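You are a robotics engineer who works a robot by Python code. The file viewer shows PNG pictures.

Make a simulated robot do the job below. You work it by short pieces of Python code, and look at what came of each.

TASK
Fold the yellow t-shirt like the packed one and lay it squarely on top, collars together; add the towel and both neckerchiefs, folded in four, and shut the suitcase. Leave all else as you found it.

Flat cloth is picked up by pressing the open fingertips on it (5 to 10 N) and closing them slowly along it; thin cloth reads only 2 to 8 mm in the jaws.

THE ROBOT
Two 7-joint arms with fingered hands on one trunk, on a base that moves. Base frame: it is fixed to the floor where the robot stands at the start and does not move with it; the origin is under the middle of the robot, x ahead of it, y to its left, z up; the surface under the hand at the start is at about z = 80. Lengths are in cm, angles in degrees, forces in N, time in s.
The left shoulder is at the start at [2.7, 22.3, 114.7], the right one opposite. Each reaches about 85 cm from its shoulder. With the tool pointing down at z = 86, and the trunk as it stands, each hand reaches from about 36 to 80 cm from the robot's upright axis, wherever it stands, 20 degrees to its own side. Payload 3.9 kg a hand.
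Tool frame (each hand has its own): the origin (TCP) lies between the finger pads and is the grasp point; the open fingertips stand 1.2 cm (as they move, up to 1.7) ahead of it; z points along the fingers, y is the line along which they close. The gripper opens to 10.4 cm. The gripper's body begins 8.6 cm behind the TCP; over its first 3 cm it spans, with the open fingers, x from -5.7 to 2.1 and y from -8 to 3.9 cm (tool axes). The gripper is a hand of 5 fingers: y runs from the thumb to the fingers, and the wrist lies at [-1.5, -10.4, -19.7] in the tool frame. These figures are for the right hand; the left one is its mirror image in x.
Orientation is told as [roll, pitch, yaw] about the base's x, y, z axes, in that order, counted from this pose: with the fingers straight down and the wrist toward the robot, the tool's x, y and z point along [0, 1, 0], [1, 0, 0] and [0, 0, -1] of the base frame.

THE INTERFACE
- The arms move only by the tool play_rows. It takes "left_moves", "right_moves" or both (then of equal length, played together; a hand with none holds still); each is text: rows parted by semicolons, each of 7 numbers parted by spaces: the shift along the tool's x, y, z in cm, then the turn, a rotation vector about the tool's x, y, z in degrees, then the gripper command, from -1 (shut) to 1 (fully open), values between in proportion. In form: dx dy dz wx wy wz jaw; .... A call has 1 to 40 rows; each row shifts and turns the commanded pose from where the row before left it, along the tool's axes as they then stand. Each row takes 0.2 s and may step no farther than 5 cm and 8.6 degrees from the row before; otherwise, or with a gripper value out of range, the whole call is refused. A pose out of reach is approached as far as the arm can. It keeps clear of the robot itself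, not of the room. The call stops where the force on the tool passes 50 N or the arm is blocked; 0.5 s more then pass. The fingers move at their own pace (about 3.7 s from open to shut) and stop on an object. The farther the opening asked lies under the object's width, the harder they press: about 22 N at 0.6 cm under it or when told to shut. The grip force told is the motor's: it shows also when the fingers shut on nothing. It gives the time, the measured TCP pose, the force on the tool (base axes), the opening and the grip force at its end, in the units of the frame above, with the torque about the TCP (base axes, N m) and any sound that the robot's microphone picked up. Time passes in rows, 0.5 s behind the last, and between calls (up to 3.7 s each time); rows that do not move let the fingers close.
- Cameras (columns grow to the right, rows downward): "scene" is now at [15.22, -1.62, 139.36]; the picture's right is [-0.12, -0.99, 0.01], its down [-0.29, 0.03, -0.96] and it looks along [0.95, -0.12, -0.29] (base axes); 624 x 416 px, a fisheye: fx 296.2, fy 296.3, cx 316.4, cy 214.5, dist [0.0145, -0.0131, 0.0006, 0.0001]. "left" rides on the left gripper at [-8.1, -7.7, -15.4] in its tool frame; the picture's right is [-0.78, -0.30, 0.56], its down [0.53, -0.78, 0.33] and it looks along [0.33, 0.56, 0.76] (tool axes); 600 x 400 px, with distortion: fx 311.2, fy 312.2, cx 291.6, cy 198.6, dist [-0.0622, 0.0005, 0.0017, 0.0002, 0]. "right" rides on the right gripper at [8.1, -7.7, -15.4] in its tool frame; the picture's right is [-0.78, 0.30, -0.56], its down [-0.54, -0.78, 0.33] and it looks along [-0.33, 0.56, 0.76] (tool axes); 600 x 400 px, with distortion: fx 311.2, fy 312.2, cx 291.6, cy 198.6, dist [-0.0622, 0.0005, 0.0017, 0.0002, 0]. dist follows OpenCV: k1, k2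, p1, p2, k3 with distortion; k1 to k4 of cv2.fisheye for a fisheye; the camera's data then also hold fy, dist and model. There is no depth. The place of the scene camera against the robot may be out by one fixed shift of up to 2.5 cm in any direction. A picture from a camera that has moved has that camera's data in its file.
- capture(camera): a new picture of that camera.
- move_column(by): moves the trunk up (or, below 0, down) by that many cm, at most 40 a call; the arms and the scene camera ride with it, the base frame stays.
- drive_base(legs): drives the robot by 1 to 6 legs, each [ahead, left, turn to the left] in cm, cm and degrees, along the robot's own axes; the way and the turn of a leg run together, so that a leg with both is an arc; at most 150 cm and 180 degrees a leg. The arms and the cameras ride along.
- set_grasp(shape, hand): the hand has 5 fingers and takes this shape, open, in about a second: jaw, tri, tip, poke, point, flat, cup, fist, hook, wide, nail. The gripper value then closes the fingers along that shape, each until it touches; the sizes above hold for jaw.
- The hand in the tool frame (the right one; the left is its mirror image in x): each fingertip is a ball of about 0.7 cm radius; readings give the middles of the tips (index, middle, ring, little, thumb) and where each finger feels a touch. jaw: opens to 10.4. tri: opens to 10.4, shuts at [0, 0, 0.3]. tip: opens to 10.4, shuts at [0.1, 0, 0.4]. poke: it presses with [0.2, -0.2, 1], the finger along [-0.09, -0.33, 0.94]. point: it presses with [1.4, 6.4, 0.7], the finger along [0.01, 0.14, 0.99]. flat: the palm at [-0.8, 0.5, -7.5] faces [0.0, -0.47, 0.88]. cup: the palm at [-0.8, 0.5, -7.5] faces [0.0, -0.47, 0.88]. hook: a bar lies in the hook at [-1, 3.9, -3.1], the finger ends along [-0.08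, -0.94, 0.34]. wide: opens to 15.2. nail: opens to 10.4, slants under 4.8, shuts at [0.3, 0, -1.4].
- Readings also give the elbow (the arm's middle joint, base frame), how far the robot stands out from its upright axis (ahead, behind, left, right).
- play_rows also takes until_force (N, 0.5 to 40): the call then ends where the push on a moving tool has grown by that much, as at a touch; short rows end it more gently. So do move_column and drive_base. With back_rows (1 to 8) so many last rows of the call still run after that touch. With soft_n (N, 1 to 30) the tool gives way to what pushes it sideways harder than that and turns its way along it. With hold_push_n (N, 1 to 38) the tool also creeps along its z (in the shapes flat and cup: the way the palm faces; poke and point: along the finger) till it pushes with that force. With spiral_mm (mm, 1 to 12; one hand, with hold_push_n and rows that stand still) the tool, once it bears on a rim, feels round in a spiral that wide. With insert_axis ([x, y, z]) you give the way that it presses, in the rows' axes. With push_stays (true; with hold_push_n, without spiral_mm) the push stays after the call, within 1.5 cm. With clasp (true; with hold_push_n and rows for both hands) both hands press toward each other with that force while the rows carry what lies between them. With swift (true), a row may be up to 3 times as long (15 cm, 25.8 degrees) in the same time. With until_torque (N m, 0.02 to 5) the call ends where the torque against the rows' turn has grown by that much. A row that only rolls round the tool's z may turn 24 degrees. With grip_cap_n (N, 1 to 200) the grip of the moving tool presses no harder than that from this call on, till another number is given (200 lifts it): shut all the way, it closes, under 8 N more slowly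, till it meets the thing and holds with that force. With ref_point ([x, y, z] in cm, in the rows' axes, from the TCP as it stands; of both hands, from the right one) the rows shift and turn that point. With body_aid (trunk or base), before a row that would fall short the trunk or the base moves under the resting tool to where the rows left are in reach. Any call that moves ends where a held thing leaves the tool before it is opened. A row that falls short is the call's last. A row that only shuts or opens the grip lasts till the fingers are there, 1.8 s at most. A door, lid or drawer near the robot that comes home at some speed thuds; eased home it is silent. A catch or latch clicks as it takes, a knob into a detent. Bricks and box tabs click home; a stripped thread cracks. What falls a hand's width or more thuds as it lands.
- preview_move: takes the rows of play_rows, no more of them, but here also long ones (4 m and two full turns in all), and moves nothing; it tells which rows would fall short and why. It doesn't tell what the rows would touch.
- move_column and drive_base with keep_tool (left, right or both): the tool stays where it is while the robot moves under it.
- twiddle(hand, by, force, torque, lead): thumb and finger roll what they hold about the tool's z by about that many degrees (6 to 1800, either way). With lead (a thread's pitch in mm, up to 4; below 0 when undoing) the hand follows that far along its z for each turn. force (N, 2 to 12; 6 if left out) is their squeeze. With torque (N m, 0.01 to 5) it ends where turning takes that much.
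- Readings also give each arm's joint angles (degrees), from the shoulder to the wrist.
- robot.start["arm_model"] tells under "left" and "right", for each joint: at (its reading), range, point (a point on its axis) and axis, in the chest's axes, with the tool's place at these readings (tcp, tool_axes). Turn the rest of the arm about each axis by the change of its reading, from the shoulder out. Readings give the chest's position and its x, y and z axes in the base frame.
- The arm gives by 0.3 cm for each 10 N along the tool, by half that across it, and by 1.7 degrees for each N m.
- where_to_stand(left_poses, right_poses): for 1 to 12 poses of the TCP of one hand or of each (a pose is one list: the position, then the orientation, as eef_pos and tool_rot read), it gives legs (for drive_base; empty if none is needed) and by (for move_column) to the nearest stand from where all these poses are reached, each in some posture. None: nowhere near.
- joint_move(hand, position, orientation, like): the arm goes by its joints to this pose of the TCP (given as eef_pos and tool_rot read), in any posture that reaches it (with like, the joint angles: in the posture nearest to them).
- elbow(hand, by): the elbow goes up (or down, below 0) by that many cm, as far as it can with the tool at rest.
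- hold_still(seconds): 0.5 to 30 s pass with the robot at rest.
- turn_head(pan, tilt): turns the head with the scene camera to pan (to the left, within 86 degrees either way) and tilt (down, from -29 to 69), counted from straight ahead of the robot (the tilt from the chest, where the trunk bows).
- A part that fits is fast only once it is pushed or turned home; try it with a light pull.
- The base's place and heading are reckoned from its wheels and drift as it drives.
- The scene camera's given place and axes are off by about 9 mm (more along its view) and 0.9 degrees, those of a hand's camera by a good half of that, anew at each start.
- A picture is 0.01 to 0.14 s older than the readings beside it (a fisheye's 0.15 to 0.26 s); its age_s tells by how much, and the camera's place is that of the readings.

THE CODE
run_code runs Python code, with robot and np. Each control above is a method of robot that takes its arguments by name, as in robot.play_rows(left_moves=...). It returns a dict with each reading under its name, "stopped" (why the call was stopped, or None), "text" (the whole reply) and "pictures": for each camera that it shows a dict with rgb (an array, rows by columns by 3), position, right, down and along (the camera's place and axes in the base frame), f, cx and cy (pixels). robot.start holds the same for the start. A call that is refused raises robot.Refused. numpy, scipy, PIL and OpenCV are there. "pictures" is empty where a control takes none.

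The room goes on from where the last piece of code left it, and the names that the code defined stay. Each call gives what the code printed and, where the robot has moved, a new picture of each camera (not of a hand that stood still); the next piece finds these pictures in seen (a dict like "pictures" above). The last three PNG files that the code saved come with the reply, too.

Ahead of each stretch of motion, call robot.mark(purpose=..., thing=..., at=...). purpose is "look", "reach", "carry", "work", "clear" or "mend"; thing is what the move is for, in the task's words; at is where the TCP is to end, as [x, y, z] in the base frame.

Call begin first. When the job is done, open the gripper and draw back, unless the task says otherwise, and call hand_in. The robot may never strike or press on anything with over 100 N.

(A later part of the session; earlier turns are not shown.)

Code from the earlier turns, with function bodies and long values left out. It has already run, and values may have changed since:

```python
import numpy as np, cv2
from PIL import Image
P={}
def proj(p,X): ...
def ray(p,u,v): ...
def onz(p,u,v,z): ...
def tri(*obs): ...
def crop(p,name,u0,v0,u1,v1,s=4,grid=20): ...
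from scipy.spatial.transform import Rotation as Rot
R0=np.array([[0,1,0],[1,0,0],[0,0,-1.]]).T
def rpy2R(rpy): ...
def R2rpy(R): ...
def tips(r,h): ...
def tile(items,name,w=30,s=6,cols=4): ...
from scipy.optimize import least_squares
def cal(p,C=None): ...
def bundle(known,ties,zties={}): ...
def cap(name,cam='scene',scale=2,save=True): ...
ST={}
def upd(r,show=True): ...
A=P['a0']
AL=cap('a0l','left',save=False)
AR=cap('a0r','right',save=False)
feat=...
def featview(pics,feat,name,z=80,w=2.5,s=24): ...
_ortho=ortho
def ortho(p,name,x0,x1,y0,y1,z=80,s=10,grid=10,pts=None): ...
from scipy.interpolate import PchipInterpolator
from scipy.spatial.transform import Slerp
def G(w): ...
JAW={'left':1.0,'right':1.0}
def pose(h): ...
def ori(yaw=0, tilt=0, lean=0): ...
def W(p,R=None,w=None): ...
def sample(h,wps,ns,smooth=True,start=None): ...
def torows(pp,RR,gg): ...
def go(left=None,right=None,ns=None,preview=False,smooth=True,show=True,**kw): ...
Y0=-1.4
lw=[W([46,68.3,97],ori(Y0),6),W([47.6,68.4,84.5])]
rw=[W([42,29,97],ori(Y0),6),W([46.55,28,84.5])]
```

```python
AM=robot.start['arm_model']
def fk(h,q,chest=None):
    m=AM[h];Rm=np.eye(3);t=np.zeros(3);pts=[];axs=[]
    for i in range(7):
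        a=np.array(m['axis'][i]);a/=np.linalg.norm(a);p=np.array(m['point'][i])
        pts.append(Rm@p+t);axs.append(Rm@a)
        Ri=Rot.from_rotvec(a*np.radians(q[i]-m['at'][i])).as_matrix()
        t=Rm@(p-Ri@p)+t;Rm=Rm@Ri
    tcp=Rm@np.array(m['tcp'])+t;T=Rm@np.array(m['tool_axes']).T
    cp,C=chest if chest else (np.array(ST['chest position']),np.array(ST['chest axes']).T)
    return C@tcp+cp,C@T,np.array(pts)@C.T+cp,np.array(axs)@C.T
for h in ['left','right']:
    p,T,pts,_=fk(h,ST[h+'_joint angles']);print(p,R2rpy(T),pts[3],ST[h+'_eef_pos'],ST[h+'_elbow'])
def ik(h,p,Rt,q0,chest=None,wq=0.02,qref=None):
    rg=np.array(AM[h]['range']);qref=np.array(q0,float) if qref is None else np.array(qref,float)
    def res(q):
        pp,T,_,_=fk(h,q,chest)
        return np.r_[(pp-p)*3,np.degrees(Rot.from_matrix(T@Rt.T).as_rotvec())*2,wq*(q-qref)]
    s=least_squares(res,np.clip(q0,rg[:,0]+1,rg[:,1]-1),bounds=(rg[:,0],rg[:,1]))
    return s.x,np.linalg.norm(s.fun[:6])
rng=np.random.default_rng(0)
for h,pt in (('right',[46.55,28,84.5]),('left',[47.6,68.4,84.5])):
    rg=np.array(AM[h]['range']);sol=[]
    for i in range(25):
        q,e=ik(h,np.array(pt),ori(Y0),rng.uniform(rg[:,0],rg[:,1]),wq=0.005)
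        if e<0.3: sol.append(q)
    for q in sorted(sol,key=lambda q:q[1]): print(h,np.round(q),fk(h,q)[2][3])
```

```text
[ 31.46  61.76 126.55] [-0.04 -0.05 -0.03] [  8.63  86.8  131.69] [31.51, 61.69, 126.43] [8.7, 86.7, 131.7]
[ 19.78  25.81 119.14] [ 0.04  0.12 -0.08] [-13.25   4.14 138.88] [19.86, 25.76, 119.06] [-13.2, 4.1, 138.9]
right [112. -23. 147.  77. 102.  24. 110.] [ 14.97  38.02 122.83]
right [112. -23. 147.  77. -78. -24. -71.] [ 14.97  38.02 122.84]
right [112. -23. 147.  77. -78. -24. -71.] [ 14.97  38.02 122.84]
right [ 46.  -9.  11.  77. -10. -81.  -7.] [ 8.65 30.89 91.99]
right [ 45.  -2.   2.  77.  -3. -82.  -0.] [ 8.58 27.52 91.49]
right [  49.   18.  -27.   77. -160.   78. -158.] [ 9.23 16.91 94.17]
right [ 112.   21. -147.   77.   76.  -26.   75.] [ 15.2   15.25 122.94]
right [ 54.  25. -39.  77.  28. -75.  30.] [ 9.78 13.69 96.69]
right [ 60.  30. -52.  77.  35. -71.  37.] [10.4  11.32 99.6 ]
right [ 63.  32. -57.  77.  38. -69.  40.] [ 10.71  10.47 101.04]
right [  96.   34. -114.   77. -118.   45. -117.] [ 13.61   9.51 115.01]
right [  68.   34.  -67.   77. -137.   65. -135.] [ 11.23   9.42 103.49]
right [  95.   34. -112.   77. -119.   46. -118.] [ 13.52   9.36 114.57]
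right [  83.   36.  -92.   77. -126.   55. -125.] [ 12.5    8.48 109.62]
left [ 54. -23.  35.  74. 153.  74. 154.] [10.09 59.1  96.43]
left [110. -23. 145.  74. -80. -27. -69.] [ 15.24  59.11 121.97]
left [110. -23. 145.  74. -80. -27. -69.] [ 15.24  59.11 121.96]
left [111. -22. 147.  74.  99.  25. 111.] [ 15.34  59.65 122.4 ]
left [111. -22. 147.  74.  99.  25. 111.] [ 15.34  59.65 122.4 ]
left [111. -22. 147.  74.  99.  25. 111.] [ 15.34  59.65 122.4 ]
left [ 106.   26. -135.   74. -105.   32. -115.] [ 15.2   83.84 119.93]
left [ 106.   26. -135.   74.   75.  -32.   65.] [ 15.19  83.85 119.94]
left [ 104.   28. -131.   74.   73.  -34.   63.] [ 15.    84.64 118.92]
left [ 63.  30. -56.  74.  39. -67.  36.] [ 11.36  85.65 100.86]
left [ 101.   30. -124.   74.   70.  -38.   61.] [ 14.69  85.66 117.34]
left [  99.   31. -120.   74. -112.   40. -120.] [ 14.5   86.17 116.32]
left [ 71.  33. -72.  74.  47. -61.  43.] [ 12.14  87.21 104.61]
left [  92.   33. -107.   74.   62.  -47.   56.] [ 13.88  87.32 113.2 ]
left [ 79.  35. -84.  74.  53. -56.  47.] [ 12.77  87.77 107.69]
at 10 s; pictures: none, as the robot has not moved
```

```python
q0=np.array(ST['right_joint angles'])
for tgt in ([42,31,95],[38,34,100]):
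  for seed in ([60,30,-52,77,35,-71,37],[60,30,-52,77,-145,71,-143]):
    q1,e=ik('right',np.array(tgt),ori(Y0),seed);print(tgt,np.round(q1),e)
    for s in np.linspace(0,1,9):
        p,T,pts,_=fk('right',q0+(q1-q0)*s)
        print('   ',np.round(p),'fing',np.round(p+T@[0,6,1]),'wr',np.round(pts[5]),'elb',np.round(pts[3]))
```

```text
[42, 31, 95] [ 66.  32. -49.  93.  39. -89.  43.] 0.010052039307554658
    [ 20.  26. 119.] fing [ 26.  26. 118.] wr [  9.  24. 139.] elb [-13.   4. 139.]
    [ 23.  28. 126.] fing [ 29.  27. 125.] wr [  9.  15. 139.] elb [-16.  -1. 133.]
    [ 26.  23. 136.] fing [ 32.  23. 134.] wr [ 10.   8. 136.] elb [-16.  -4. 126.]
    [ 30.  11. 141.] fing [ 35.  13. 139.] wr [ 12.   3. 131.] elb [-14.  -6. 119.]
    [ 35.  -0. 136.] fing [ 40.   3. 135.] wr [ 16.   1. 125.] elb [-11.  -6. 112.]
    [ 41.  -4. 124.] fing [ 46.  -1. 125.] wr [ 21.   4. 119.] elb [ -6.  -4. 107.]
    [ 46.   3. 110.] fing [ 51.   4. 112.] wr [ 26.  10. 116.] elb [  0.  -1. 104.]
    [ 47.  16. 100.] fing [ 53.  17. 101.] wr [ 30.  19. 114.] elb [  6.   4. 102.]
    [42. 31. 95.] fing [48. 31. 94.] wr [ 32.  30. 115.] elb [ 12.  10. 103.]
[42, 31, 95] [  66.   32.  -49.   93. -141.   89. -137.] 0.01004115413918885
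    [ 20.  26. 119.] fing [ 26.  26. 118.] wr [  9.  24. 139.] elb [-13.   4. 139.]
    [ 22.  17. 120.] fing [ 28.  16. 120.] wr [  9.  15. 139.] elb [-16.  -1. 133.]
    [ 24.   9. 118.] fing [ 29.   8. 118.] wr [ 10.   8. 136.] elb [-16.  -4. 126.]
    [ 26.   5. 113.] fing [ 31.   3. 112.] wr [ 12.   3. 131.] elb [-14.  -6. 119.]
    [ 28.   4. 107.] fing [ 34.   2. 106.] wr [ 16.   1. 125.] elb [-11.  -6. 112.]
    [ 32.   7. 101.] fing [38.  5. 99.] wr [ 21.   4. 119.] elb [ -6.  -4. 107.]
    [36. 13. 96.] fing [42. 12. 95.] wr [ 26.  10. 116.] elb [  0.  -1. 104.]
    [40. 22. 94.] fing [45. 21. 93.] wr [ 30.  19. 114.] elb [  6.   4. 102.]
    [42. 31. 95.] fing [48. 31. 94.] wr [ 32.  30. 115.] elb [ 12.  10. 103.]
[38, 34, 100] [  70.   30.  -49.  102.   41. -100.   49.] 0.015504997169079968
    [ 20.  26. 119.] fing [ 26.  26. 118.] wr [  9.  24. 139.] elb [-13.   4. 139.]
    [ 23.  29. 127.] fing [ 28.  28. 125.] wr [  9.  16. 139.] elb [-16.  -1. 133.]
    [ 25.  24. 137.] fing [ 31.  24. 135.] wr [  9.   9. 136.] elb [-16.  -5. 126.]
    [ 29.  13. 142.] fing [ 34.  14. 140.] wr [ 11.   4. 131.] elb [-14.  -6. 119.]
    [ 33.   1. 138.] fing [ 38.   5. 137.] wr [ 15.   4. 126.] elb [-11.  -6. 112.]
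    [ 40.  -1. 126.] fing [ 45.   2. 128.] wr [ 19.   7. 121.] elb [ -5.  -4. 107.]
    [ 44.   6. 113.] fing [ 50.   8. 116.] wr [ 24.  13. 119.] elb [  1.  -0. 104.]
    [ 44.  20. 104.] fing [ 50.  21. 105.] wr [ 27.  22. 119.] elb [  7.   5. 103.]
    [ 38.  34. 100.] fing [44. 34. 99.] wr [ 28.  33. 120.] elb [ 13.  11. 104.]
[38, 34, 100] [  70.   30.  -49.  102. -139.  100. -131.] 0.01549569334928631
    [ 20.  26. 119.] fing [ 26.  26. 118.] wr [  9.  24. 139.] elb [-13.   4. 139.]
    [ 21.  17. 120.] fing [ 27.  16. 119.] wr [  9.  16. 139.] elb [-16.  -1. 133.]
    [ 22.  10. 117.] fing [ 28.   9. 117.] wr [  9.   9. 136.] elb [-16.  -5. 126.]
    [ 24.   7. 112.] fing [ 30.   5. 112.] wr [ 11.   4. 131.] elb [-14.  -6. 119.]
    [ 27.   7. 107.] fing [ 32.   5. 106.] wr [ 15.   4. 126.] elb [-11.  -6. 112.]
    [ 30.  10. 102.] fing [ 36.   9. 101.] wr [ 19.   7. 121.] elb [ -5.  -4. 107.]
    [34. 17. 99.] fing [39. 16. 98.] wr [ 24.  13. 119.] elb [  1.  -0. 104.]
    [36. 25. 99.] fing [42. 24. 97.] wr [ 27.  22. 119.] elb [  7.   5. 103.]
    [ 38.  34. 100.] fing [44. 34. 99.] wr [ 28.  33. 120.] elb [ 13.  11. 104.]
at 10 s; pictures: none, as the robot has not moved
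```

```python
for tgt,tl in (([30,33,100],0),([32,36,100],15),([26,32,100],0)):
    q1,e=ik('right',np.array(tgt),ori(Y0,tl),[50,25,-35,100,25,-95,30]);print(tgt,np.round(q1),e)
    for s in np.linspace(0,1,9):
        p,T,pts,_=fk('right',q0+(q1-q0)*s)
        print('   ',np.round(p),'fing',np.round(p+T@[0,6,1]),'wr',np.round(pts[5]),'elb',np.round(pts[3]))
```

```text
[30, 33, 100] [  58.   28.  -35.  120.   36. -115.   48.] 0.02362988170842025
    [ 20.  26. 119.] fing [ 26.  26. 118.] wr [  9.  24. 139.] elb [-13.   4. 139.]
    [ 22.  31. 126.] fing [ 28.  30. 125.] wr [  9.  17. 138.] elb [-15.  -1. 133.]
    [ 24.  28. 136.] fing [ 30.  28. 134.] wr [  9.  11. 134.] elb [-15.  -5. 126.]
    [ 26.  17. 142.] fing [ 32.  19. 140.] wr [ 10.   8. 130.] elb [-14.  -6. 118.]
    [ 30.   6. 139.] fing [ 35.   9. 138.] wr [ 13.   8. 125.] elb [-11.  -6. 112.]
    [ 35.   2. 127.] fing [ 40.   5. 129.] wr [ 15.  10. 121.] elb [ -6.  -4. 106.]
    [ 39.   8. 114.] fing [ 44.  10. 116.] wr [ 18.  16. 119.] elb [ -1.  -0. 101.]
    [ 37.  21. 104.] fing [ 43.  21. 105.] wr [ 20.  23. 119.] elb [ 5.  5. 99.]
    [ 30.  33. 100.] fing [36. 33. 99.] wr [ 20.  32. 120.] elb [10. 12. 99.]
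[32, 36, 100] [  50.   22.  -35.  125.   14. -108.   43.] 0.012432315320817271
    [ 20.  26. 119.] fing [ 26.  26. 118.] wr [  9.  24. 139.] elb [-13.   4. 139.]
    [ 22.  30. 124.] fing [ 28.  29. 123.] wr [  9.  17. 137.] elb [-15.  -1. 133.]
    [ 24.  28. 133.] fing [ 30.  28. 131.] wr [ 10.  11. 133.] elb [-15.  -5. 125.]
    [ 27.  20. 139.] fing [ 32.  21. 137.] wr [ 11.   9. 128.] elb [-13.  -6. 117.]
    [ 30.  10. 136.] fing [ 35.  13. 136.] wr [ 13.   9. 122.] elb [-10.  -6. 110.]
    [ 35.   6. 126.] fing [ 40.   9. 128.] wr [ 15.  13. 118.] elb [ -6.  -3. 103.]
    [ 38.  11. 114.] fing [ 43.  13. 117.] wr [ 17.  19. 115.] elb [-1.  2. 98.]
    [ 38.  23. 105.] fing [ 43.  23. 107.] wr [ 18.  26. 115.] elb [ 4.  8. 95.]
    [ 32.  36. 100.] fing [ 38.  36. 101.] wr [ 17.  35. 116.] elb [ 9. 15. 95.]
[26, 32, 100] [  59.   36.  -38.  129.   44. -115.   57.] 0.03512598025704948
    [ 20.  26. 119.] fing [ 26.  26. 118.] wr [  9.  24. 139.] elb [-13.   4. 139.]
    [ 21.  31. 125.] fing [ 27.  31. 124.] wr [  9.  17. 137.] elb [-15.  -1. 133.]
    [ 23.  29. 135.] fing [ 29.  29. 133.] wr [  9.  12. 134.] elb [-16.  -4. 127.]
    [ 26.  20. 141.] fing [ 31.  22. 139.] wr [  9.  10. 130.] elb [-15.  -6. 120.]
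    [ 30.   9. 138.] fing [ 34.  13. 137.] wr [ 11.  10. 125.] elb [-12.  -6. 113.]
    [ 34.   6. 127.] fing [ 39.   9. 129.] wr [ 13.  12. 122.] elb [ -7.  -5. 108.]
    [ 36.  12. 114.] fing [ 41.  13. 117.] wr [ 15.  17. 120.] elb [ -2.  -2. 104.]
    [ 33.  22. 105.] fing [ 39.  23. 106.] wr [ 16.  23. 119.] elb [  4.   2. 101.]
    [ 26.  32. 100.] fing [32. 32. 99.] wr [ 16.  31. 120.] elb [  9.   8. 101.]
at 10 s; pictures: none, as the robot has not moved
```

```python
q1,e=ik('right',np.array([26.55,30,92]),ori(Y0),[45,28,-35,115,30,-100,40]);print(np.round(q1),e)
for s in np.linspace(0,1,7):
    p,T,pts,_=fk('right',q0+(q1-q0)*s);print('   ',np.round(p),'fing',np.round(p+T@[0,6,1]))
robot.mark(purpose="reach", thing="yellow t-shirt", at=[26.55,28,84.5])
try:
    upd(robot.joint_move(hand='right',position=[26.55,30,92],orientation=[0,0,Y0],like=[float(v) for v in q1]))
    lw=[W([28.5,67.5,98],ori(Y0),6),W([27.6,68.6,84.5])]
    rw=[W([26.55,28.5,87],ori(Y0),6),W([26.55,28.2,84.5])]
    go(lw,rw,[8,5],preview=True)
except robot.Refused as ex: print(ex)
```

```text
[  39.   35.  -31.  129.   29. -107.   46.] 0.007228322880388847
    [ 20.  26. 119.] fing [ 26.  26. 118.]
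    [ 22.  31. 126.] fing [ 28.  31. 124.]
    [ 26.  25. 136.] fing [ 31.  26. 133.]
    [ 31.  11. 134.] fing [ 36.  15. 133.]
    [ 35.   6. 119.] fing [ 40.   9. 120.]
    [ 35.  15. 101.] fing [ 40.  16. 103.]
    [27. 30. 92.] fing [33. 30. 91.]
it found no way there; nothing moved
at 10 s; pictures: scene
```

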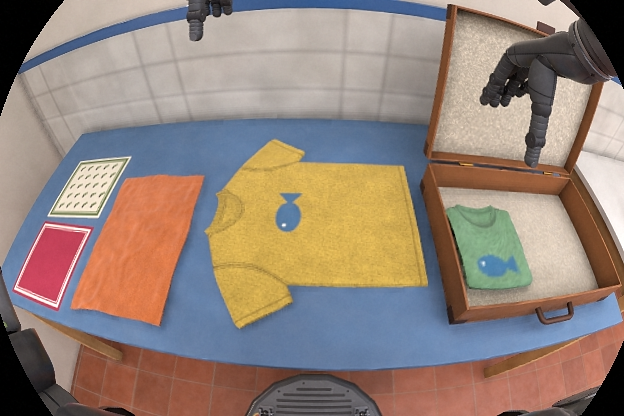

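```python
tgt=np.array([27,29,98])
q1,e=ik('right',tgt,ori(Y0,10),[50,45,-40,120,-135,100,-125]);print(np.round(q1),e)
for s in np.linspace(0,1,7):
    p,T,pts,_=fk('right',q0+(q1-q0)*s);print('   ',np.round(p),'fing',np.round(p+T@[0,6,1]),'elb',np.round(pts[3]))
try:
    upd(robot.joint_move(hand='right',position=tgt.tolist(),orientation=R2rpy(ori(Y0,10)).tolist(),like=[float(v) for v in q1]))
    lw=[W([28.5,67.5,98],ori(Y0),6),W([27.6,68.6,84.5])]
    rw=[W([26.55,28.5,89],ori(Y0),6),W([26.55,28.2,84.5])]
    go(lw,rw,[8,5],preview=True)
except robot.Refused as ex: print(ex)
```

```text
[  52.   47.  -40.  135. -145.  101. -122.] 0.006435021570979164
    [ 20.  26. 119.] fing [ 26.  26. 118.] elb [-13.   4. 139.]
    [ 20.  16. 116.] fing [ 26.  16. 116.] elb [-15.  -1. 132.]
    [ 20.  11. 111.] fing [ 26.  10. 110.] elb [-15.  -5. 124.]
    [ 21.  10. 105.] fing [ 27.   9. 104.] elb [-13.  -6. 116.]
    [ 23.  14. 100.] fing [29. 13. 99.] elb [ -9.  -5. 109.]
    [25. 20. 98.] fing [31. 20. 97.] elb [ -3.  -2. 103.]
    [27. 29. 98.] fing [33. 29. 98.] elb [  4.   3. 100.]
t 14.6 stopped: None | base [-17.18, 48.32, -0.3] trunk [-26.4, 12.8]
  left [31.6, 61.64, 126.4] [0.0, 0.1, -0.1] F [-0.3, 0.2, 0.0] w 10.36 g 0.0 elb [8.7, 86.8, 131.7] q [129.0, 32.5, -81.3, 88.1, 88.6, -97.9, 55.4]
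  right [27.01, 28.93, 98.04] [-0.1, -9.9, -1.6] F [0.2, 0.2, 0.3] w 10.36 g 0.0 elb [4.1, 2.9, 101.2] q [53.7, 47.5, -41.6, 135.1, -143.9, 100.4, -120.9]
every row is in reach
left fingertips at the last pose, as now bent (base frame): [[33.3, 67.9, 84.3], [33.4, 69.6, 84.2], [33.6, 71.3, 84.6], [33.3, 72.8, 86.5], [21.6, 68.8, 84.4]]
right fingertips at the last pose, as now bent (base frame): [[32.4, 28.8, 84.2], [32.4, 27.1, 84.1], [32.4, 25.4, 84.5], [32.2, 23.9, 86.4], [20.7, 28.4, 84.3]]
at 15 s; pictures: scene, right
```

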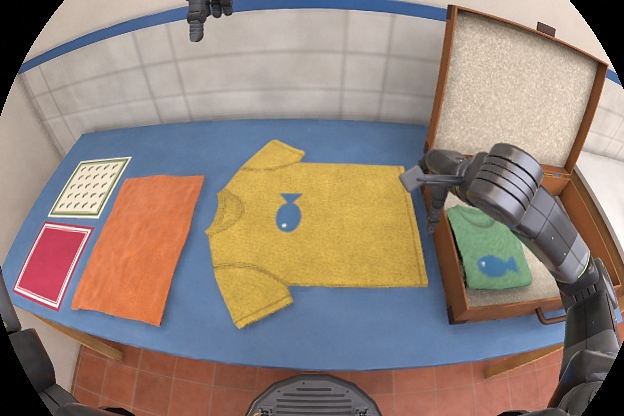

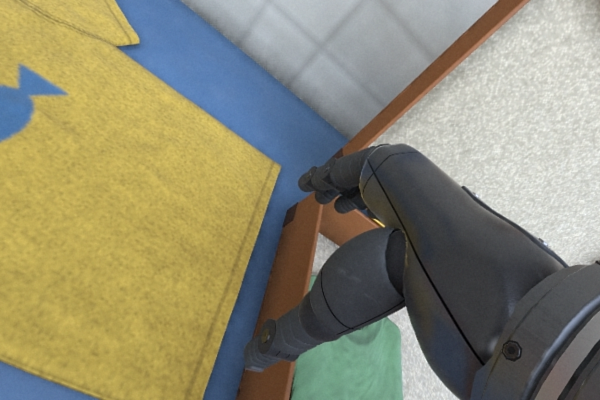

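```python
go(lw,rw,[8,5])
print(ST['left_fingertips'],ST['right_fingertips'])
```

```text
t 18.3 stopped: None | base [-17.18, 48.32, -0.3] trunk [-26.4, 12.8]
  left [27.57, 68.66, 84.59] [0.1, 0.0, -1.1] F [-0.2, -0.1, 0.4] w 5.96 g 0.1 elb [5.0, 97.1, 111.8] q [86.5, 56.7, -103.1, 124.0, 38.4, -66.5, 80.7]
  right [26.51, 28.33, 84.46] [0.0, -0.2, -1.2] F [-0.2, -0.1, 0.3] w 5.9 g 0.0 elb [-0.1, 2.2, 97.6] q [40.5, 49.8, -49.2, 126.1, -150.5, 85.5, -121.2]
  > left joints allow a turn about the tool's z of: [220.0, -100.0]
  > right joints allow a turn about the tool's z of: [40.0, -40.0]
[[-0.63, 3.67, 0.39], [1.15, 3.7, 0.37], [2.77, 3.81, 0.02], [4.12, 3.64, -1.11], [-0.04, -3.81, 0.31]] [[0.66, 3.68, 0.45], [-1.08, 3.7, 0.4], [-2.7, 3.8, -0.01], [-4.22, 3.6, -1.07], [-0.05, -3.87, 0.24]]
at 18 s; pictures: scene, right, left
```

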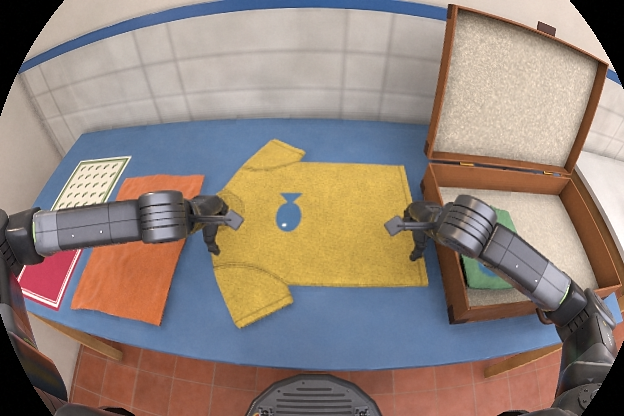

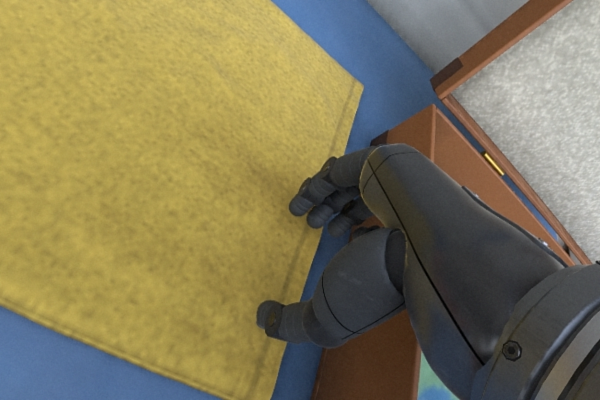

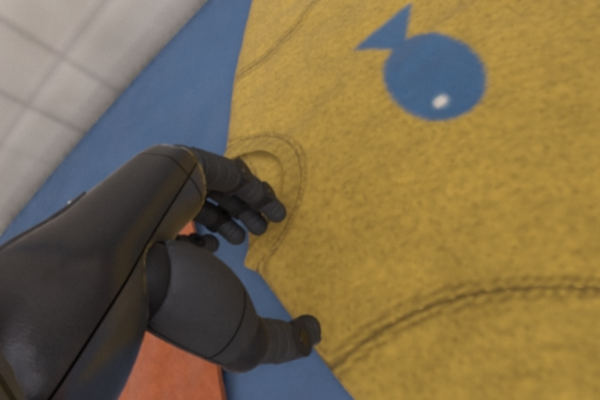

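```python
BL=cap('b_l','left',save=False);BR=cap('b_r','right',save=False)
crop(BL,'c1',200,110,380,290,s=6,grid=0)
a=ortho(cal(BL),'o1',15,50,55,80,z=80.2,s=24,grid=5,pts=tips(ST,'left'))
b=ortho(cal(BR),'o2',14,50,15,42,z=80.2,s=24,grid=5,pts=tips(ST,'right'))
```

```text
at 18 s; pictures: c1.png, o1.png, o2.png
```

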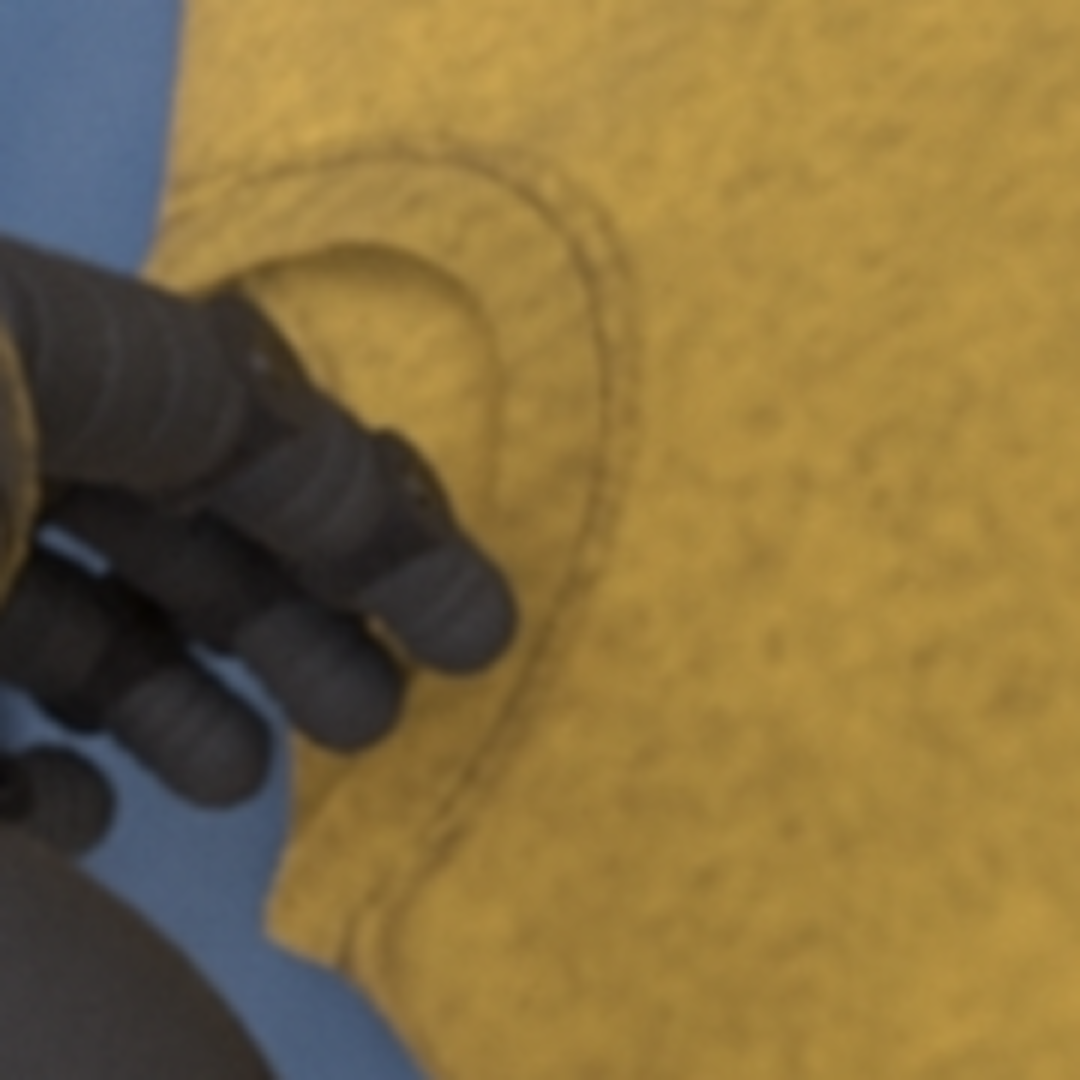

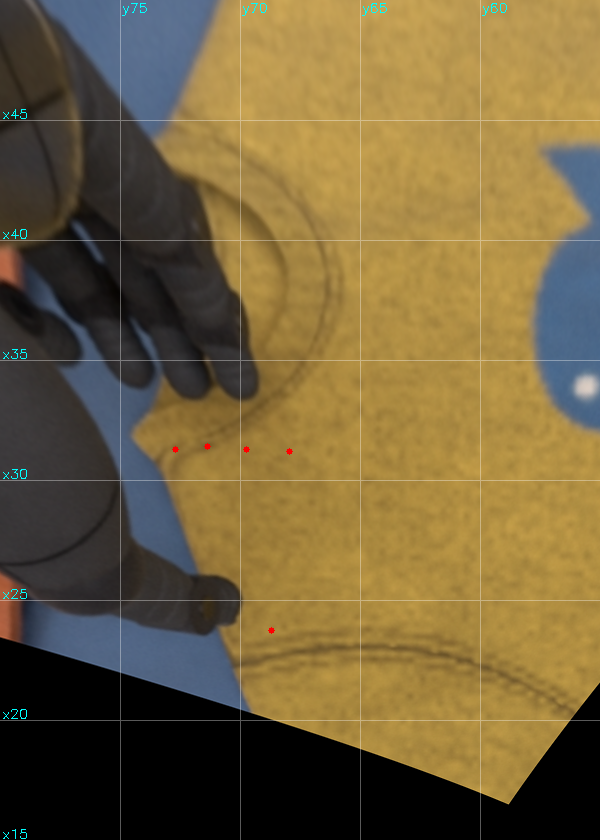

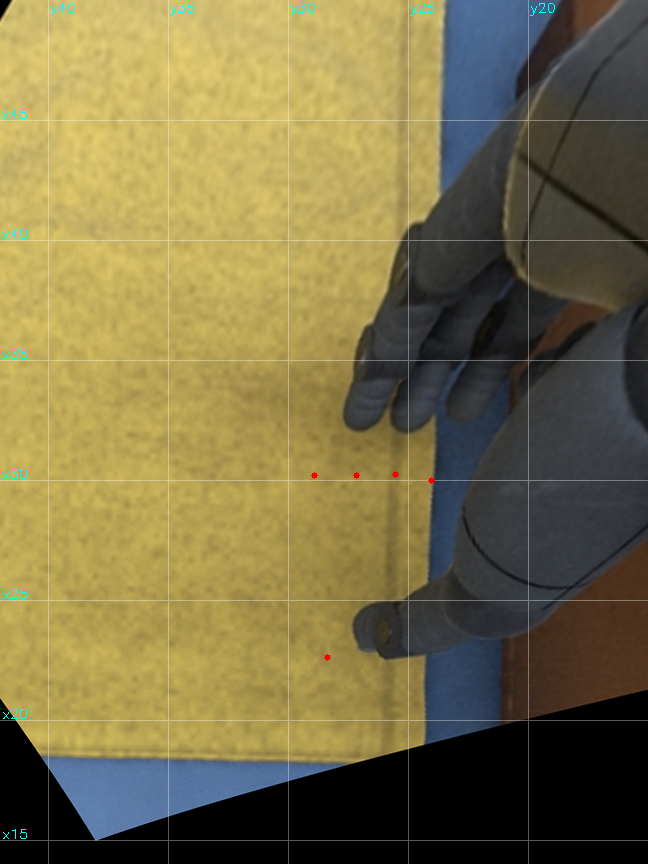

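```python
def still(hs,gs,dz=0,**kw):
    a={}
    for h in hs:
        a[h+'_moves']='; '.join('0 0 %.3f 0 0 0 %.3f'%(dz,g if g is not None else JAW[h]) for g in gs)
    r=robot.play_rows(**a,**kw)
    for h in hs:
        if gs[-1] is not None: JAW[h]=gs[-1]
    return upd(r)
BOTH=['left','right']
robot.mark(purpose="reach", thing="yellow t-shirt", at=[26.55,28.2,81.3])
go([W([27.6,68.6,82.2])],[W([26.55,28.2,82.2])],[2])
still(BOTH,[None]*6,hold_push_n=7)
```

```text
t 19.0 stopped: None | base [-17.18, 48.32, -0.3] trunk [-26.4, 12.8]
  left [27.54, 68.56, 82.17] [0.1, 0.0, -1.2] F [-0.1, -0.4, 0.2] w 5.96 g 0.0 elb [5.4, 96.7, 111.0] q [84.4, 55.5, -105.2, 122.3, 34.5, -64.6, 83.0]
  right [26.57, 28.13, 82.22] [0.0, -0.2, -1.2] F [0.0, -0.2, 0.0] w 5.9 g 0.0 elb [-0.9, 2.1, 97.1] q [38.2, 49.9, -50.5, 124.3, -153.1, 82.0, -120.8]
  > left joints allow a turn about the tool's z of: [40.0, -110.0]
  > right joints allow a turn about the tool's z of: [300.0, -40.0]
t 20.7 stopped: None | base [-17.18, 48.32, -0.3] trunk [-26.4, 12.8]
  left [27.58, 68.59, 81.31] [0.1, -0.4, -1.1] F [-0.1, 0.6, 7.6] w 5.96 g 0.1 elb [5.4, 96.6, 110.4] q [82.8, 55.2, -105.3, 121.4, 32.6, -63.9, 83.6]
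  right [26.53, 28.2, 81.29] [0.0, -0.4, -1.2] F [-0.6, -0.7, 7.9] w 5.92 g 0.1 elb [-1.1, 2.3, 96.8] q [37.3, 49.7, -51.2, 123.3, -154.5, 80.6, -120.5]
  > left_mean force: [-0.07, 0.18, 3.32]
  > right_mean force: [0.11, -0.21, 3.31]
  > left joints allow a turn about the tool's z of: [40.0, -110.0]
  > right joints allow a turn about the tool's z of: [300.0, -40.0]
at 21 s; pictures: scene, right, left
```

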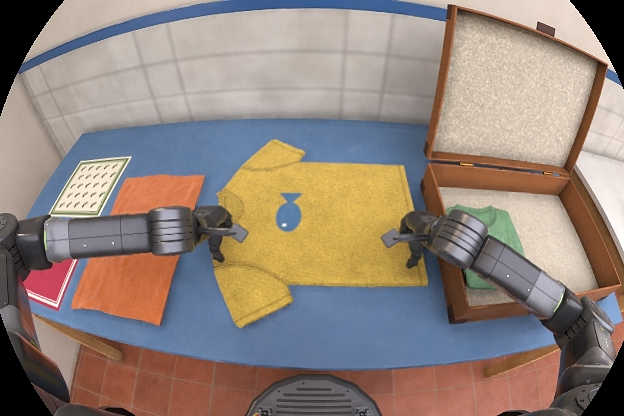

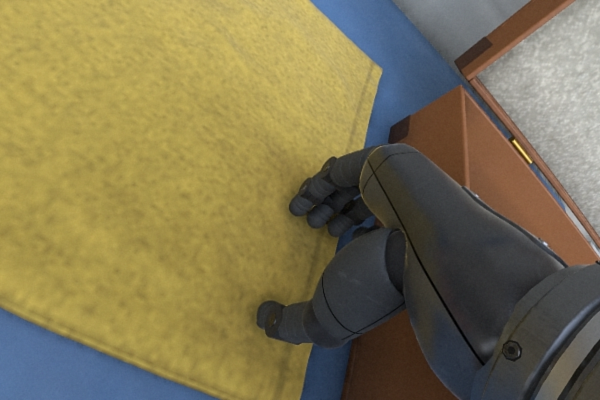

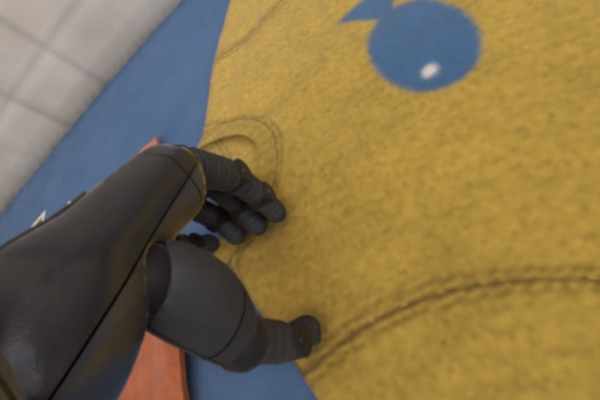

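```python
robot.mark(purpose="work", thing="yellow t-shirt", at=[26.55,28.2,81.3])
still(BOTH,list(np.linspace(G(6),-1,13)[1:])+[-1,-1],hold_push_n=7)
print(ST['left_fingertips'],ST['right_fingertips'])
```

```text
t 27.0 stopped: None | base [-17.18, 48.32, -0.3] trunk [-26.4, 12.8]
  left [27.63, 68.64, 81.32] [0.0, -0.4, -1.1] F [-0.2, 0.8, 6.6] w 0.84 g 21.7 elb [5.4, 96.6, 110.4] q [82.7, 55.3, -105.0, 121.3, 32.6, -63.8, 83.5]
  right [26.6, 28.16, 81.24] [0.0, -0.8, -1.2] F [0.7, -0.7, 9.2] w 0.62 g 22.0 elb [-1.2, 2.2, 96.8] q [37.1, 49.9, -51.3, 123.4, -155.0, 80.1, -120.3]
  > left_mean force: [0.49, 0.07, 6.97]
  > right_mean force: [0.66, -0.09, 6.82]
  > left joints allow a turn about the tool's z of: [40.0, -110.0]
  > right joints allow a turn about the tool's z of: [300.0, -40.0]
[[-0.75, 1.21, 0.4], [1.08, 1.2, 0.34], [2.76, 0.81, 0.09], [4.26, 0.9, -1.26], [-0.12, -0.27, 0.0]] [[0.69, 0.97, 0.27], [-1.07, 0.99, 0.27], [-2.7, 0.61, 0.07], [-4.26, 0.83, -1.19], [0.09, -0.39, 0.11]]
at 27 s; pictures: scene, right, left
```

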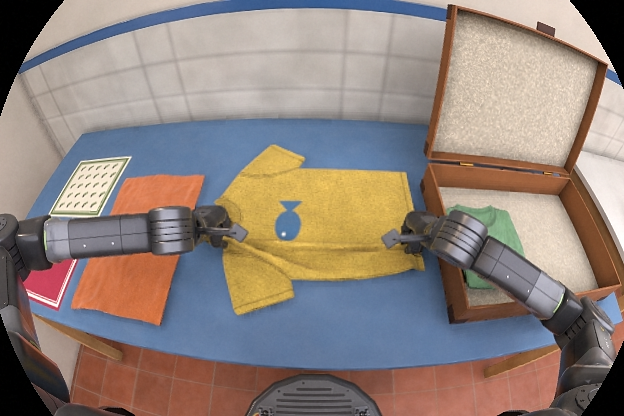

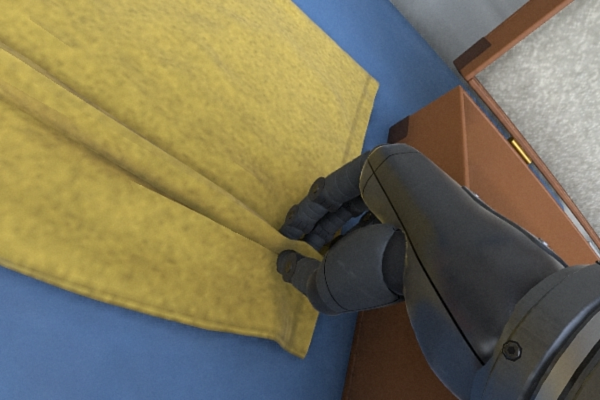

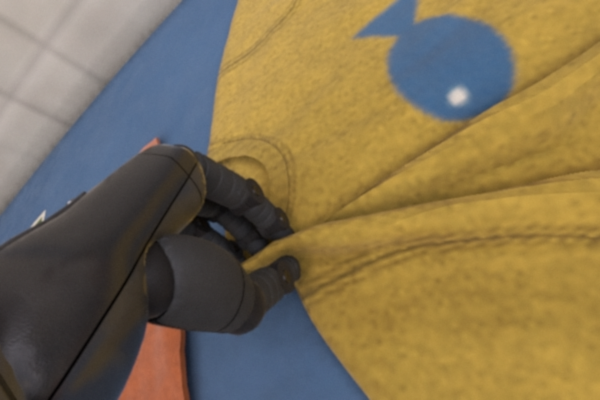

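```python
robot.mark(purpose="work", thing="yellow t-shirt", at=[44,28,100.5])
go([W([30,68.7,86]),W([45,68.6,100.5],ori(Y0,5))],[W([29,28.1,86]),W([44,27.7,100.5],ori(Y0,5))],[4,10])
p=cap('b1')
```

```text
t 30.5 stopped: None | base [-17.18, 48.32, -0.3] trunk [-26.4, 12.8]
  left [45.1, 68.46, 100.02] [0.1, -4.4, -1.5] F [-0.2, -1.2, -0.3] w 0.66 g 22.2 elb [11.0, 91.2, 118.3] q [101.9, 41.9, -94.7, 89.4, 64.0, -63.5, 53.4]
  right [44.22, 27.72, 99.77] [0.2, -4.2, -1.2] F [-0.3, 0.9, -0.2] w 0.35 g 21.9 elb [11.5, 9.0, 104.9] q [70.1, 34.2, -46.3, 91.6, -139.1, 87.5, -141.1]
  > left joints allow a turn about the tool's z of: [100.0, -120.0]
  > right joints allow a turn about the tool's z of: [120.0, -30.0]
at 31 s; pictures: scene, right, left, b1.png
```

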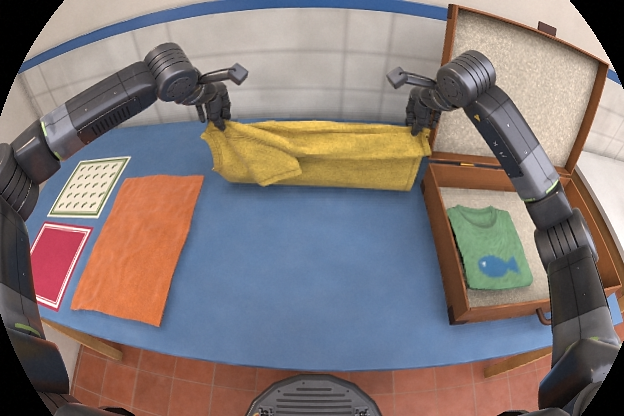

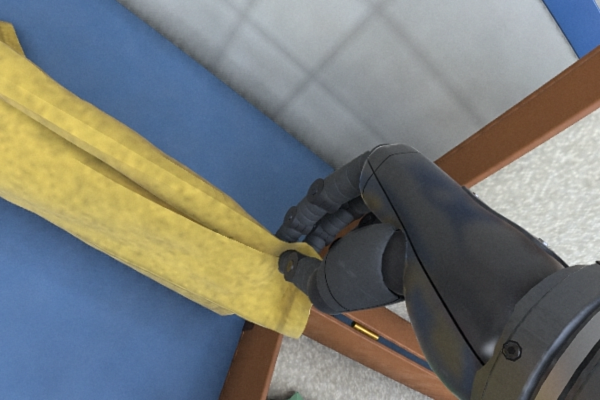

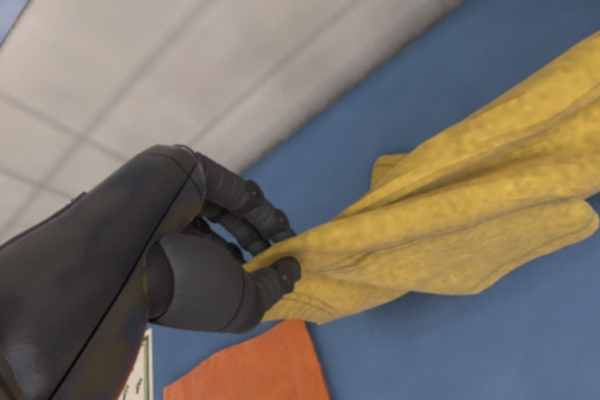

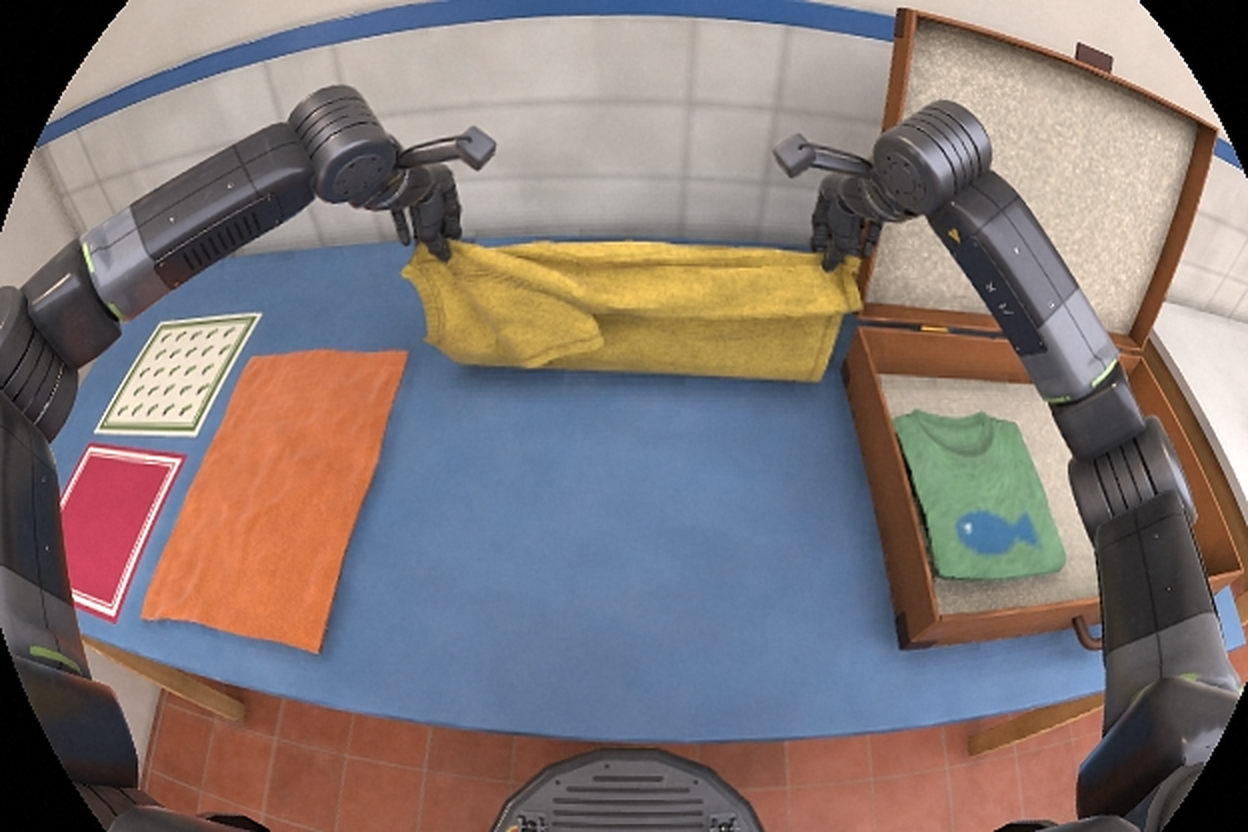

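```python
BL=cap('b1l','left',save=False);BR=cap('b1r','right',save=False)
print(tri((cal(P['b1']),263,184),(cal(BL),472,294)))
print(tri((cal(P['b1']),302,171),(cal(BL),598,222)))
print(tri((cal(P['b1']),431,156),(cal(BR),300,337)))
print(onz(cal(P['b1']),410,190,80.5),onz(cal(P['b1']),228,182,80.5))
crop(P['b1'],'c1',190,100,450,210,s=5,grid=0)
```

```text
(array([42.48, 60.98, 84.72]), [array([-0., -0.]), array([0.1, 0. ])])
(array([41.88, 51.7 , 89.32]), [array([-0.9,  0.6]), array([ 2.1, -3.4])])
(array([41.17, 23.27, 95.69]), [array([ 1. , -0.5]), array([-3.4, -0.6])])
[44.92 23.89 80.5 ] [47.41 71.67 80.5 ]
at 33 s; pictures: c1.png
```

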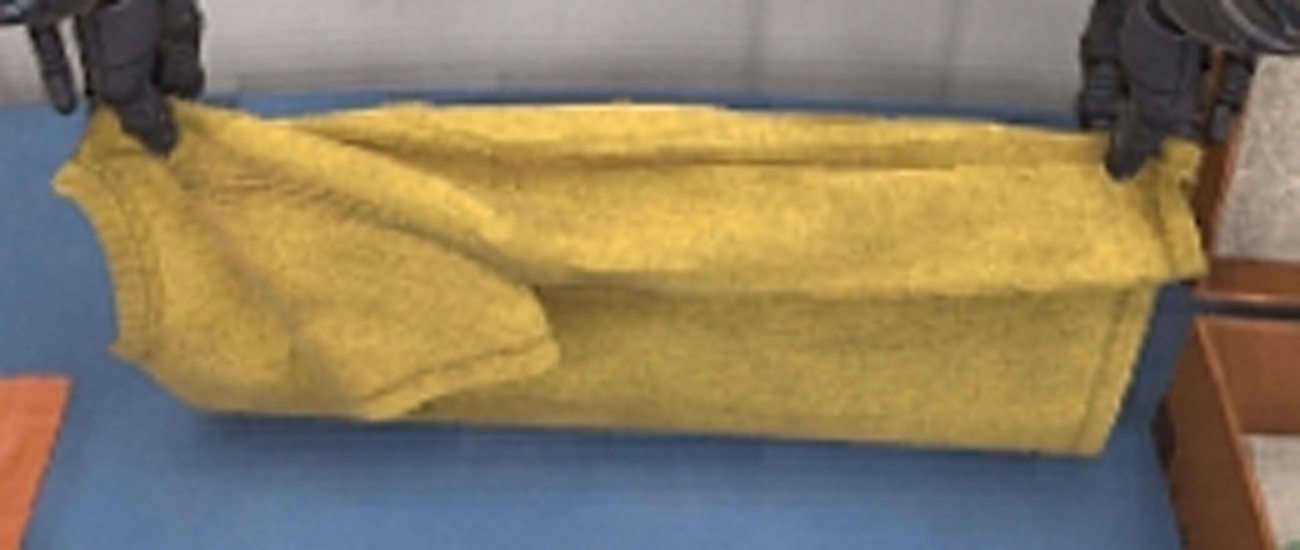

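```python
def lay1(dx,y):
    return [W([42.5+dx,y,96],ori(Y0,12)),W([37+dx,y,92],ori(Y0,22)),W([31+dx,y,85.3],ori(Y0,33)),W([27+dx,y,83.4],ori(Y0,35)),W([23+dx,y,82.9],ori(Y0,35))]
lw=lay1(0,68.7);rw=lay1(-1,28.0)
ns=[4,5,7,4,4]
go(lw,rw,ns,preview=True)
q=np.array(ST['right_joint angles'])
for p_,R_,_ in rw:
    q,e=ik('right',p_,R_,q);print(np.round(q),round(e,2),np.round(fk('right',q)[2][[3,5]]).tolist())
```

```text
right hand would fall short: row 10, 11, 12, 13, 14, 15, 16, 17, 18, 19, 20, 22 (row 10: joint 5 at its end (1 is at the shoulder); short by 0.6 cm and 1.0 degrees; another posture of the arm reaches the last pose; with body_aid the robot looks for a place from which the rows are in reach)
left fingertips at the last pose, as now bent (base frame): [[24.2, 68.0, 83.2], [24.2, 69.8, 83.1], [23.6, 71.6, 83.1], [23.1, 73.1, 84.2], [22.8, 68.6, 82.5]]
right fingertips at the last pose, as now bent (base frame): [[23.0, 28.7, 83.1], [23.0, 26.8, 83.1], [22.3, 25.2, 83.0], [21.7, 23.7, 84.2], [21.8, 28.0, 82.6]]
[  60.   40.  -47.  105. -148.   81. -133.] 0.01 [[8.0, 6.0, 101.0], [27.0, 27.0, 113.0]]
[  53.   51.  -58.  122. -164.   73. -115.] 0.08 [[3.0, 2.0, 101.0], [19.0, 27.0, 106.0]]
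[  -3.   17.    2.  128. -164.   51. -172.] 18.5 [[-16.0, 17.0, 83.0], [11.0, 21.0, 97.0]]
[ -14.   17.    4.  131. -164.   42. -172.] 19.48 [[-22.0, 17.0, 84.0], [7.0, 20.0, 95.0]]
[ -23.   16.    7.  136. -164.   39. -172.] 19.55 [[-26.0, 17.0, 86.0], [2.0, 20.0, 94.0]]
at 33 s; pictures: scene
```

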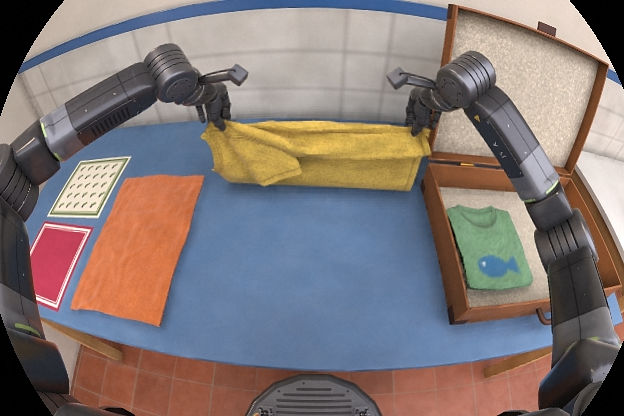

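```python
def best(h,p,R_,seeds,chest=None):
    out=[]
    for s in seeds:
        q,e=ik(h,np.array(p,float),R_,s,chest,wq=0.003);out.append((e,q))
    return min(out,key=lambda t:t[0])
seeds=[[40,50,-50,125,-150,70,-120],[20,40,-30,125,-150,70,-130],[60,75,-80,130,-160,60,-90]]
for yaw in (0,10,20):
  for tl in (15,25,35):
    for lean in (-10,0,10):
        res=[best('right',p,ori(yaw,tl,lean),seeds) for p in ([30,28,85.3],[22,28,82.9])]
        print(yaw,tl,lean,[(round(e,1),np.round(q).tolist()) for e,q in res])
```

```text
0 15 -10 [(np.float64(0.0), [84.0, 51.0, -107.0, 126.0, -164.0, 79.0, -90.0]), (np.float64(3.2), [109.0, 33.0, -147.0, 138.0, -164.0, 85.0, -53.0])]
0 15 0 [(np.float64(0.8), [82.0, 58.0, -104.0, 127.0, -164.0, 67.0, -89.0]), (np.float64(11.6), [96.0, 56.0, -124.0, 138.0, -164.0, 73.0, -77.0])]
0 15 10 [(np.float64(0.0), [61.0, 64.0, -81.0, 126.0, -163.0, 55.0, -96.0]), (np.float64(0.4), [-8.0, 10.0, 3.0, 137.0, -164.0, 73.0, -171.0])]
0 25 -10 [(np.float64(6.9), [113.0, 28.0, -147.0, 127.0, -164.0, 81.0, -52.0]), (np.float64(12.0), [105.0, 22.0, -147.0, 138.0, -164.0, 99.0, -44.0])]
0 25 0 [(np.float64(14.8), [3.0, 17.0, 1.0, 128.0, -164.0, 64.0, -172.0]), (np.float64(15.4), [-15.0, 16.0, 5.0, 138.0, -164.0, 57.0, -172.0])]
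0 25 10 [(np.float64(1.1), [2.0, 11.0, 1.0, 127.0, -164.0, 62.0, -172.0]), (np.float64(1.2), [-16.0, 12.0, 3.0, 137.0, -164.0, 55.0, -172.0])]
0 35 -10 [(np.float64(16.0), [109.0, 19.0, -147.0, 127.0, -164.0, 95.0, -43.0]), (np.float64(18.7), [100.0, 14.0, -147.0, 136.0, -164.0, 114.0, -36.0])]
0 35 0 [(np.float64(17.1), [-4.0, 18.0, 2.0, 127.0, -164.0, 47.0, -172.0]), (np.float64(17.9), [-22.0, 17.0, 6.0, 136.0, -164.0, 39.0, -172.0])]
0 35 10 [(np.float64(2.1), [-5.0, 13.0, 0.0, 127.0, -164.0, 45.0, -172.0]), (np.float64(2.9), [-23.0, 14.0, 2.0, 135.0, -164.0, 35.0, -172.0])]
10 15 -10 [(np.float64(1.7), [91.0, 55.0, -114.0, 127.0, -164.0, 67.0, -95.0]), (np.float64(11.5), [113.0, 36.0, -147.0, 138.0, -164.0, 75.0, -63.0])]
10 15 0 [(np.float64(0.0), [23.0, 47.0, -31.0, 125.0, -159.0, 67.0, -140.0]), (np.float64(1.7), [-6.0, 20.0, -3.0, 137.0, -164.0, 73.0, -172.0])]
10 15 10 [(np.float64(0.0), [20.0, 50.0, -27.0, 123.0, -147.0, 57.0, -141.0]), (np.float64(0.0), [0.0, 56.0, -21.0, 135.0, -158.0, 52.0, -133.0])]
10 25 -10 [(np.float64(15.3), [5.0, 26.0, -5.0, 128.0, -164.0, 64.0, -172.0]), (np.float64(18.0), [-13.0, 26.0, 1.0, 138.0, -164.0, 57.0, -172.0])]
10 25 0 [(np.float64(1.5), [4.0, 20.0, -5.0, 127.0, -164.0, 62.0, -172.0]), (np.float64(3.8), [-14.0, 22.0, -1.0, 137.0, -164.0, 54.0, -172.0])]
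10 25 10 [(np.float64(0.0), [11.0, 50.0, -24.0, 124.0, -159.0, 44.0, -138.0]), (np.float64(0.0), [-14.0, 44.0, -9.0, 135.0, -164.0, 42.0, -145.0])]
10 35 -10 [(np.float64(18.8), [-2.0, 26.0, -2.0, 128.0, -164.0, 47.0, -172.0]), (np.float64(21.4), [-21.0, 26.0, 4.0, 136.0, -164.0, 39.0, -172.0])]
10 35 0 [(np.float64(3.8), [-3.0, 22.0, -3.0, 127.0, -164.0, 44.0, -172.0]), (np.float64(6.4), [-22.0, 23.0, 1.0, 135.0, -164.0, 35.0, -172.0])]
10 35 10 [(np.float64(0.0), [-1.0, 41.0, -13.0, 124.0, -164.0, 33.0, -148.0]), (np.float64(0.0), [-22.0, 34.0, -3.0, 132.0, -164.0, 28.0, -158.0])]
20 15 -10 [(np.float64(0.0), [25.0, 48.0, -36.0, 126.0, -161.0, 66.0, -148.0]), (np.float64(3.6), [-4.0, 31.0, -9.0, 137.0, -164.0, 70.0, -172.0])]
20 15 0 [(np.float64(0.0), [24.0, 52.0, -31.0, 123.0, -148.0, 57.0, -150.0]), (np.float64(0.0), [6.0, 59.0, -28.0, 135.0, -159.0, 53.0, -140.0])]
20 15 10 [(np.float64(0.0), [22.0, 54.0, -27.0, 119.0, -133.0, 50.0, -155.0]), (np.float64(0.0), [26.0, 74.0, -52.0, 131.0, -156.0, 34.0, -123.0])]
20 25 -10 [(np.float64(2.6), [5.0, 29.0, -11.0, 127.0, -164.0, 58.0, -172.0]), (np.float64(7.0), [-13.0, 32.0, -4.0, 137.0, -164.0, 52.0, -172.0])]
20 25 0 [(np.float64(0.0), [15.0, 53.0, -29.0, 125.0, -159.0, 44.0, -144.0]), (np.float64(0.0), [-12.0, 46.0, -12.0, 135.0, -164.0, 43.0, -153.0])]
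20 25 10 [(np.float64(0.0), [31.0, 67.0, -50.0, 120.0, -155.0, 27.0, -128.0]), (np.float64(0.0), [-8.0, 62.0, -18.0, 131.0, -159.0, 28.0, -138.0])]
20 35 -10 [(np.float64(6.0), [-2.0, 30.0, -8.0, 126.0, -164.0, 42.0, -172.0]), (np.float64(10.4), [-21.0, 32.0, -1.0, 135.0, -164.0, 34.0, -172.0])]
20 35 0 [(np.float64(0.0), [1.0, 44.0, -16.0, 124.0, -164.0, 33.0, -153.0]), (np.float64(0.0), [-21.0, 37.0, -5.0, 133.0, -164.0, 28.0, -164.0])]
20 35 10 [(np.float64(0.0), [7.0, 57.0, -26.0, 119.0, -157.0, 20.0, -142.0]), (np.float64(0.0), [-18.0, 53.0, -11.0, 128.0, -164.0, 16.0, -144.0])]
at 33 s; pictures: none, as the robot has not moved
```

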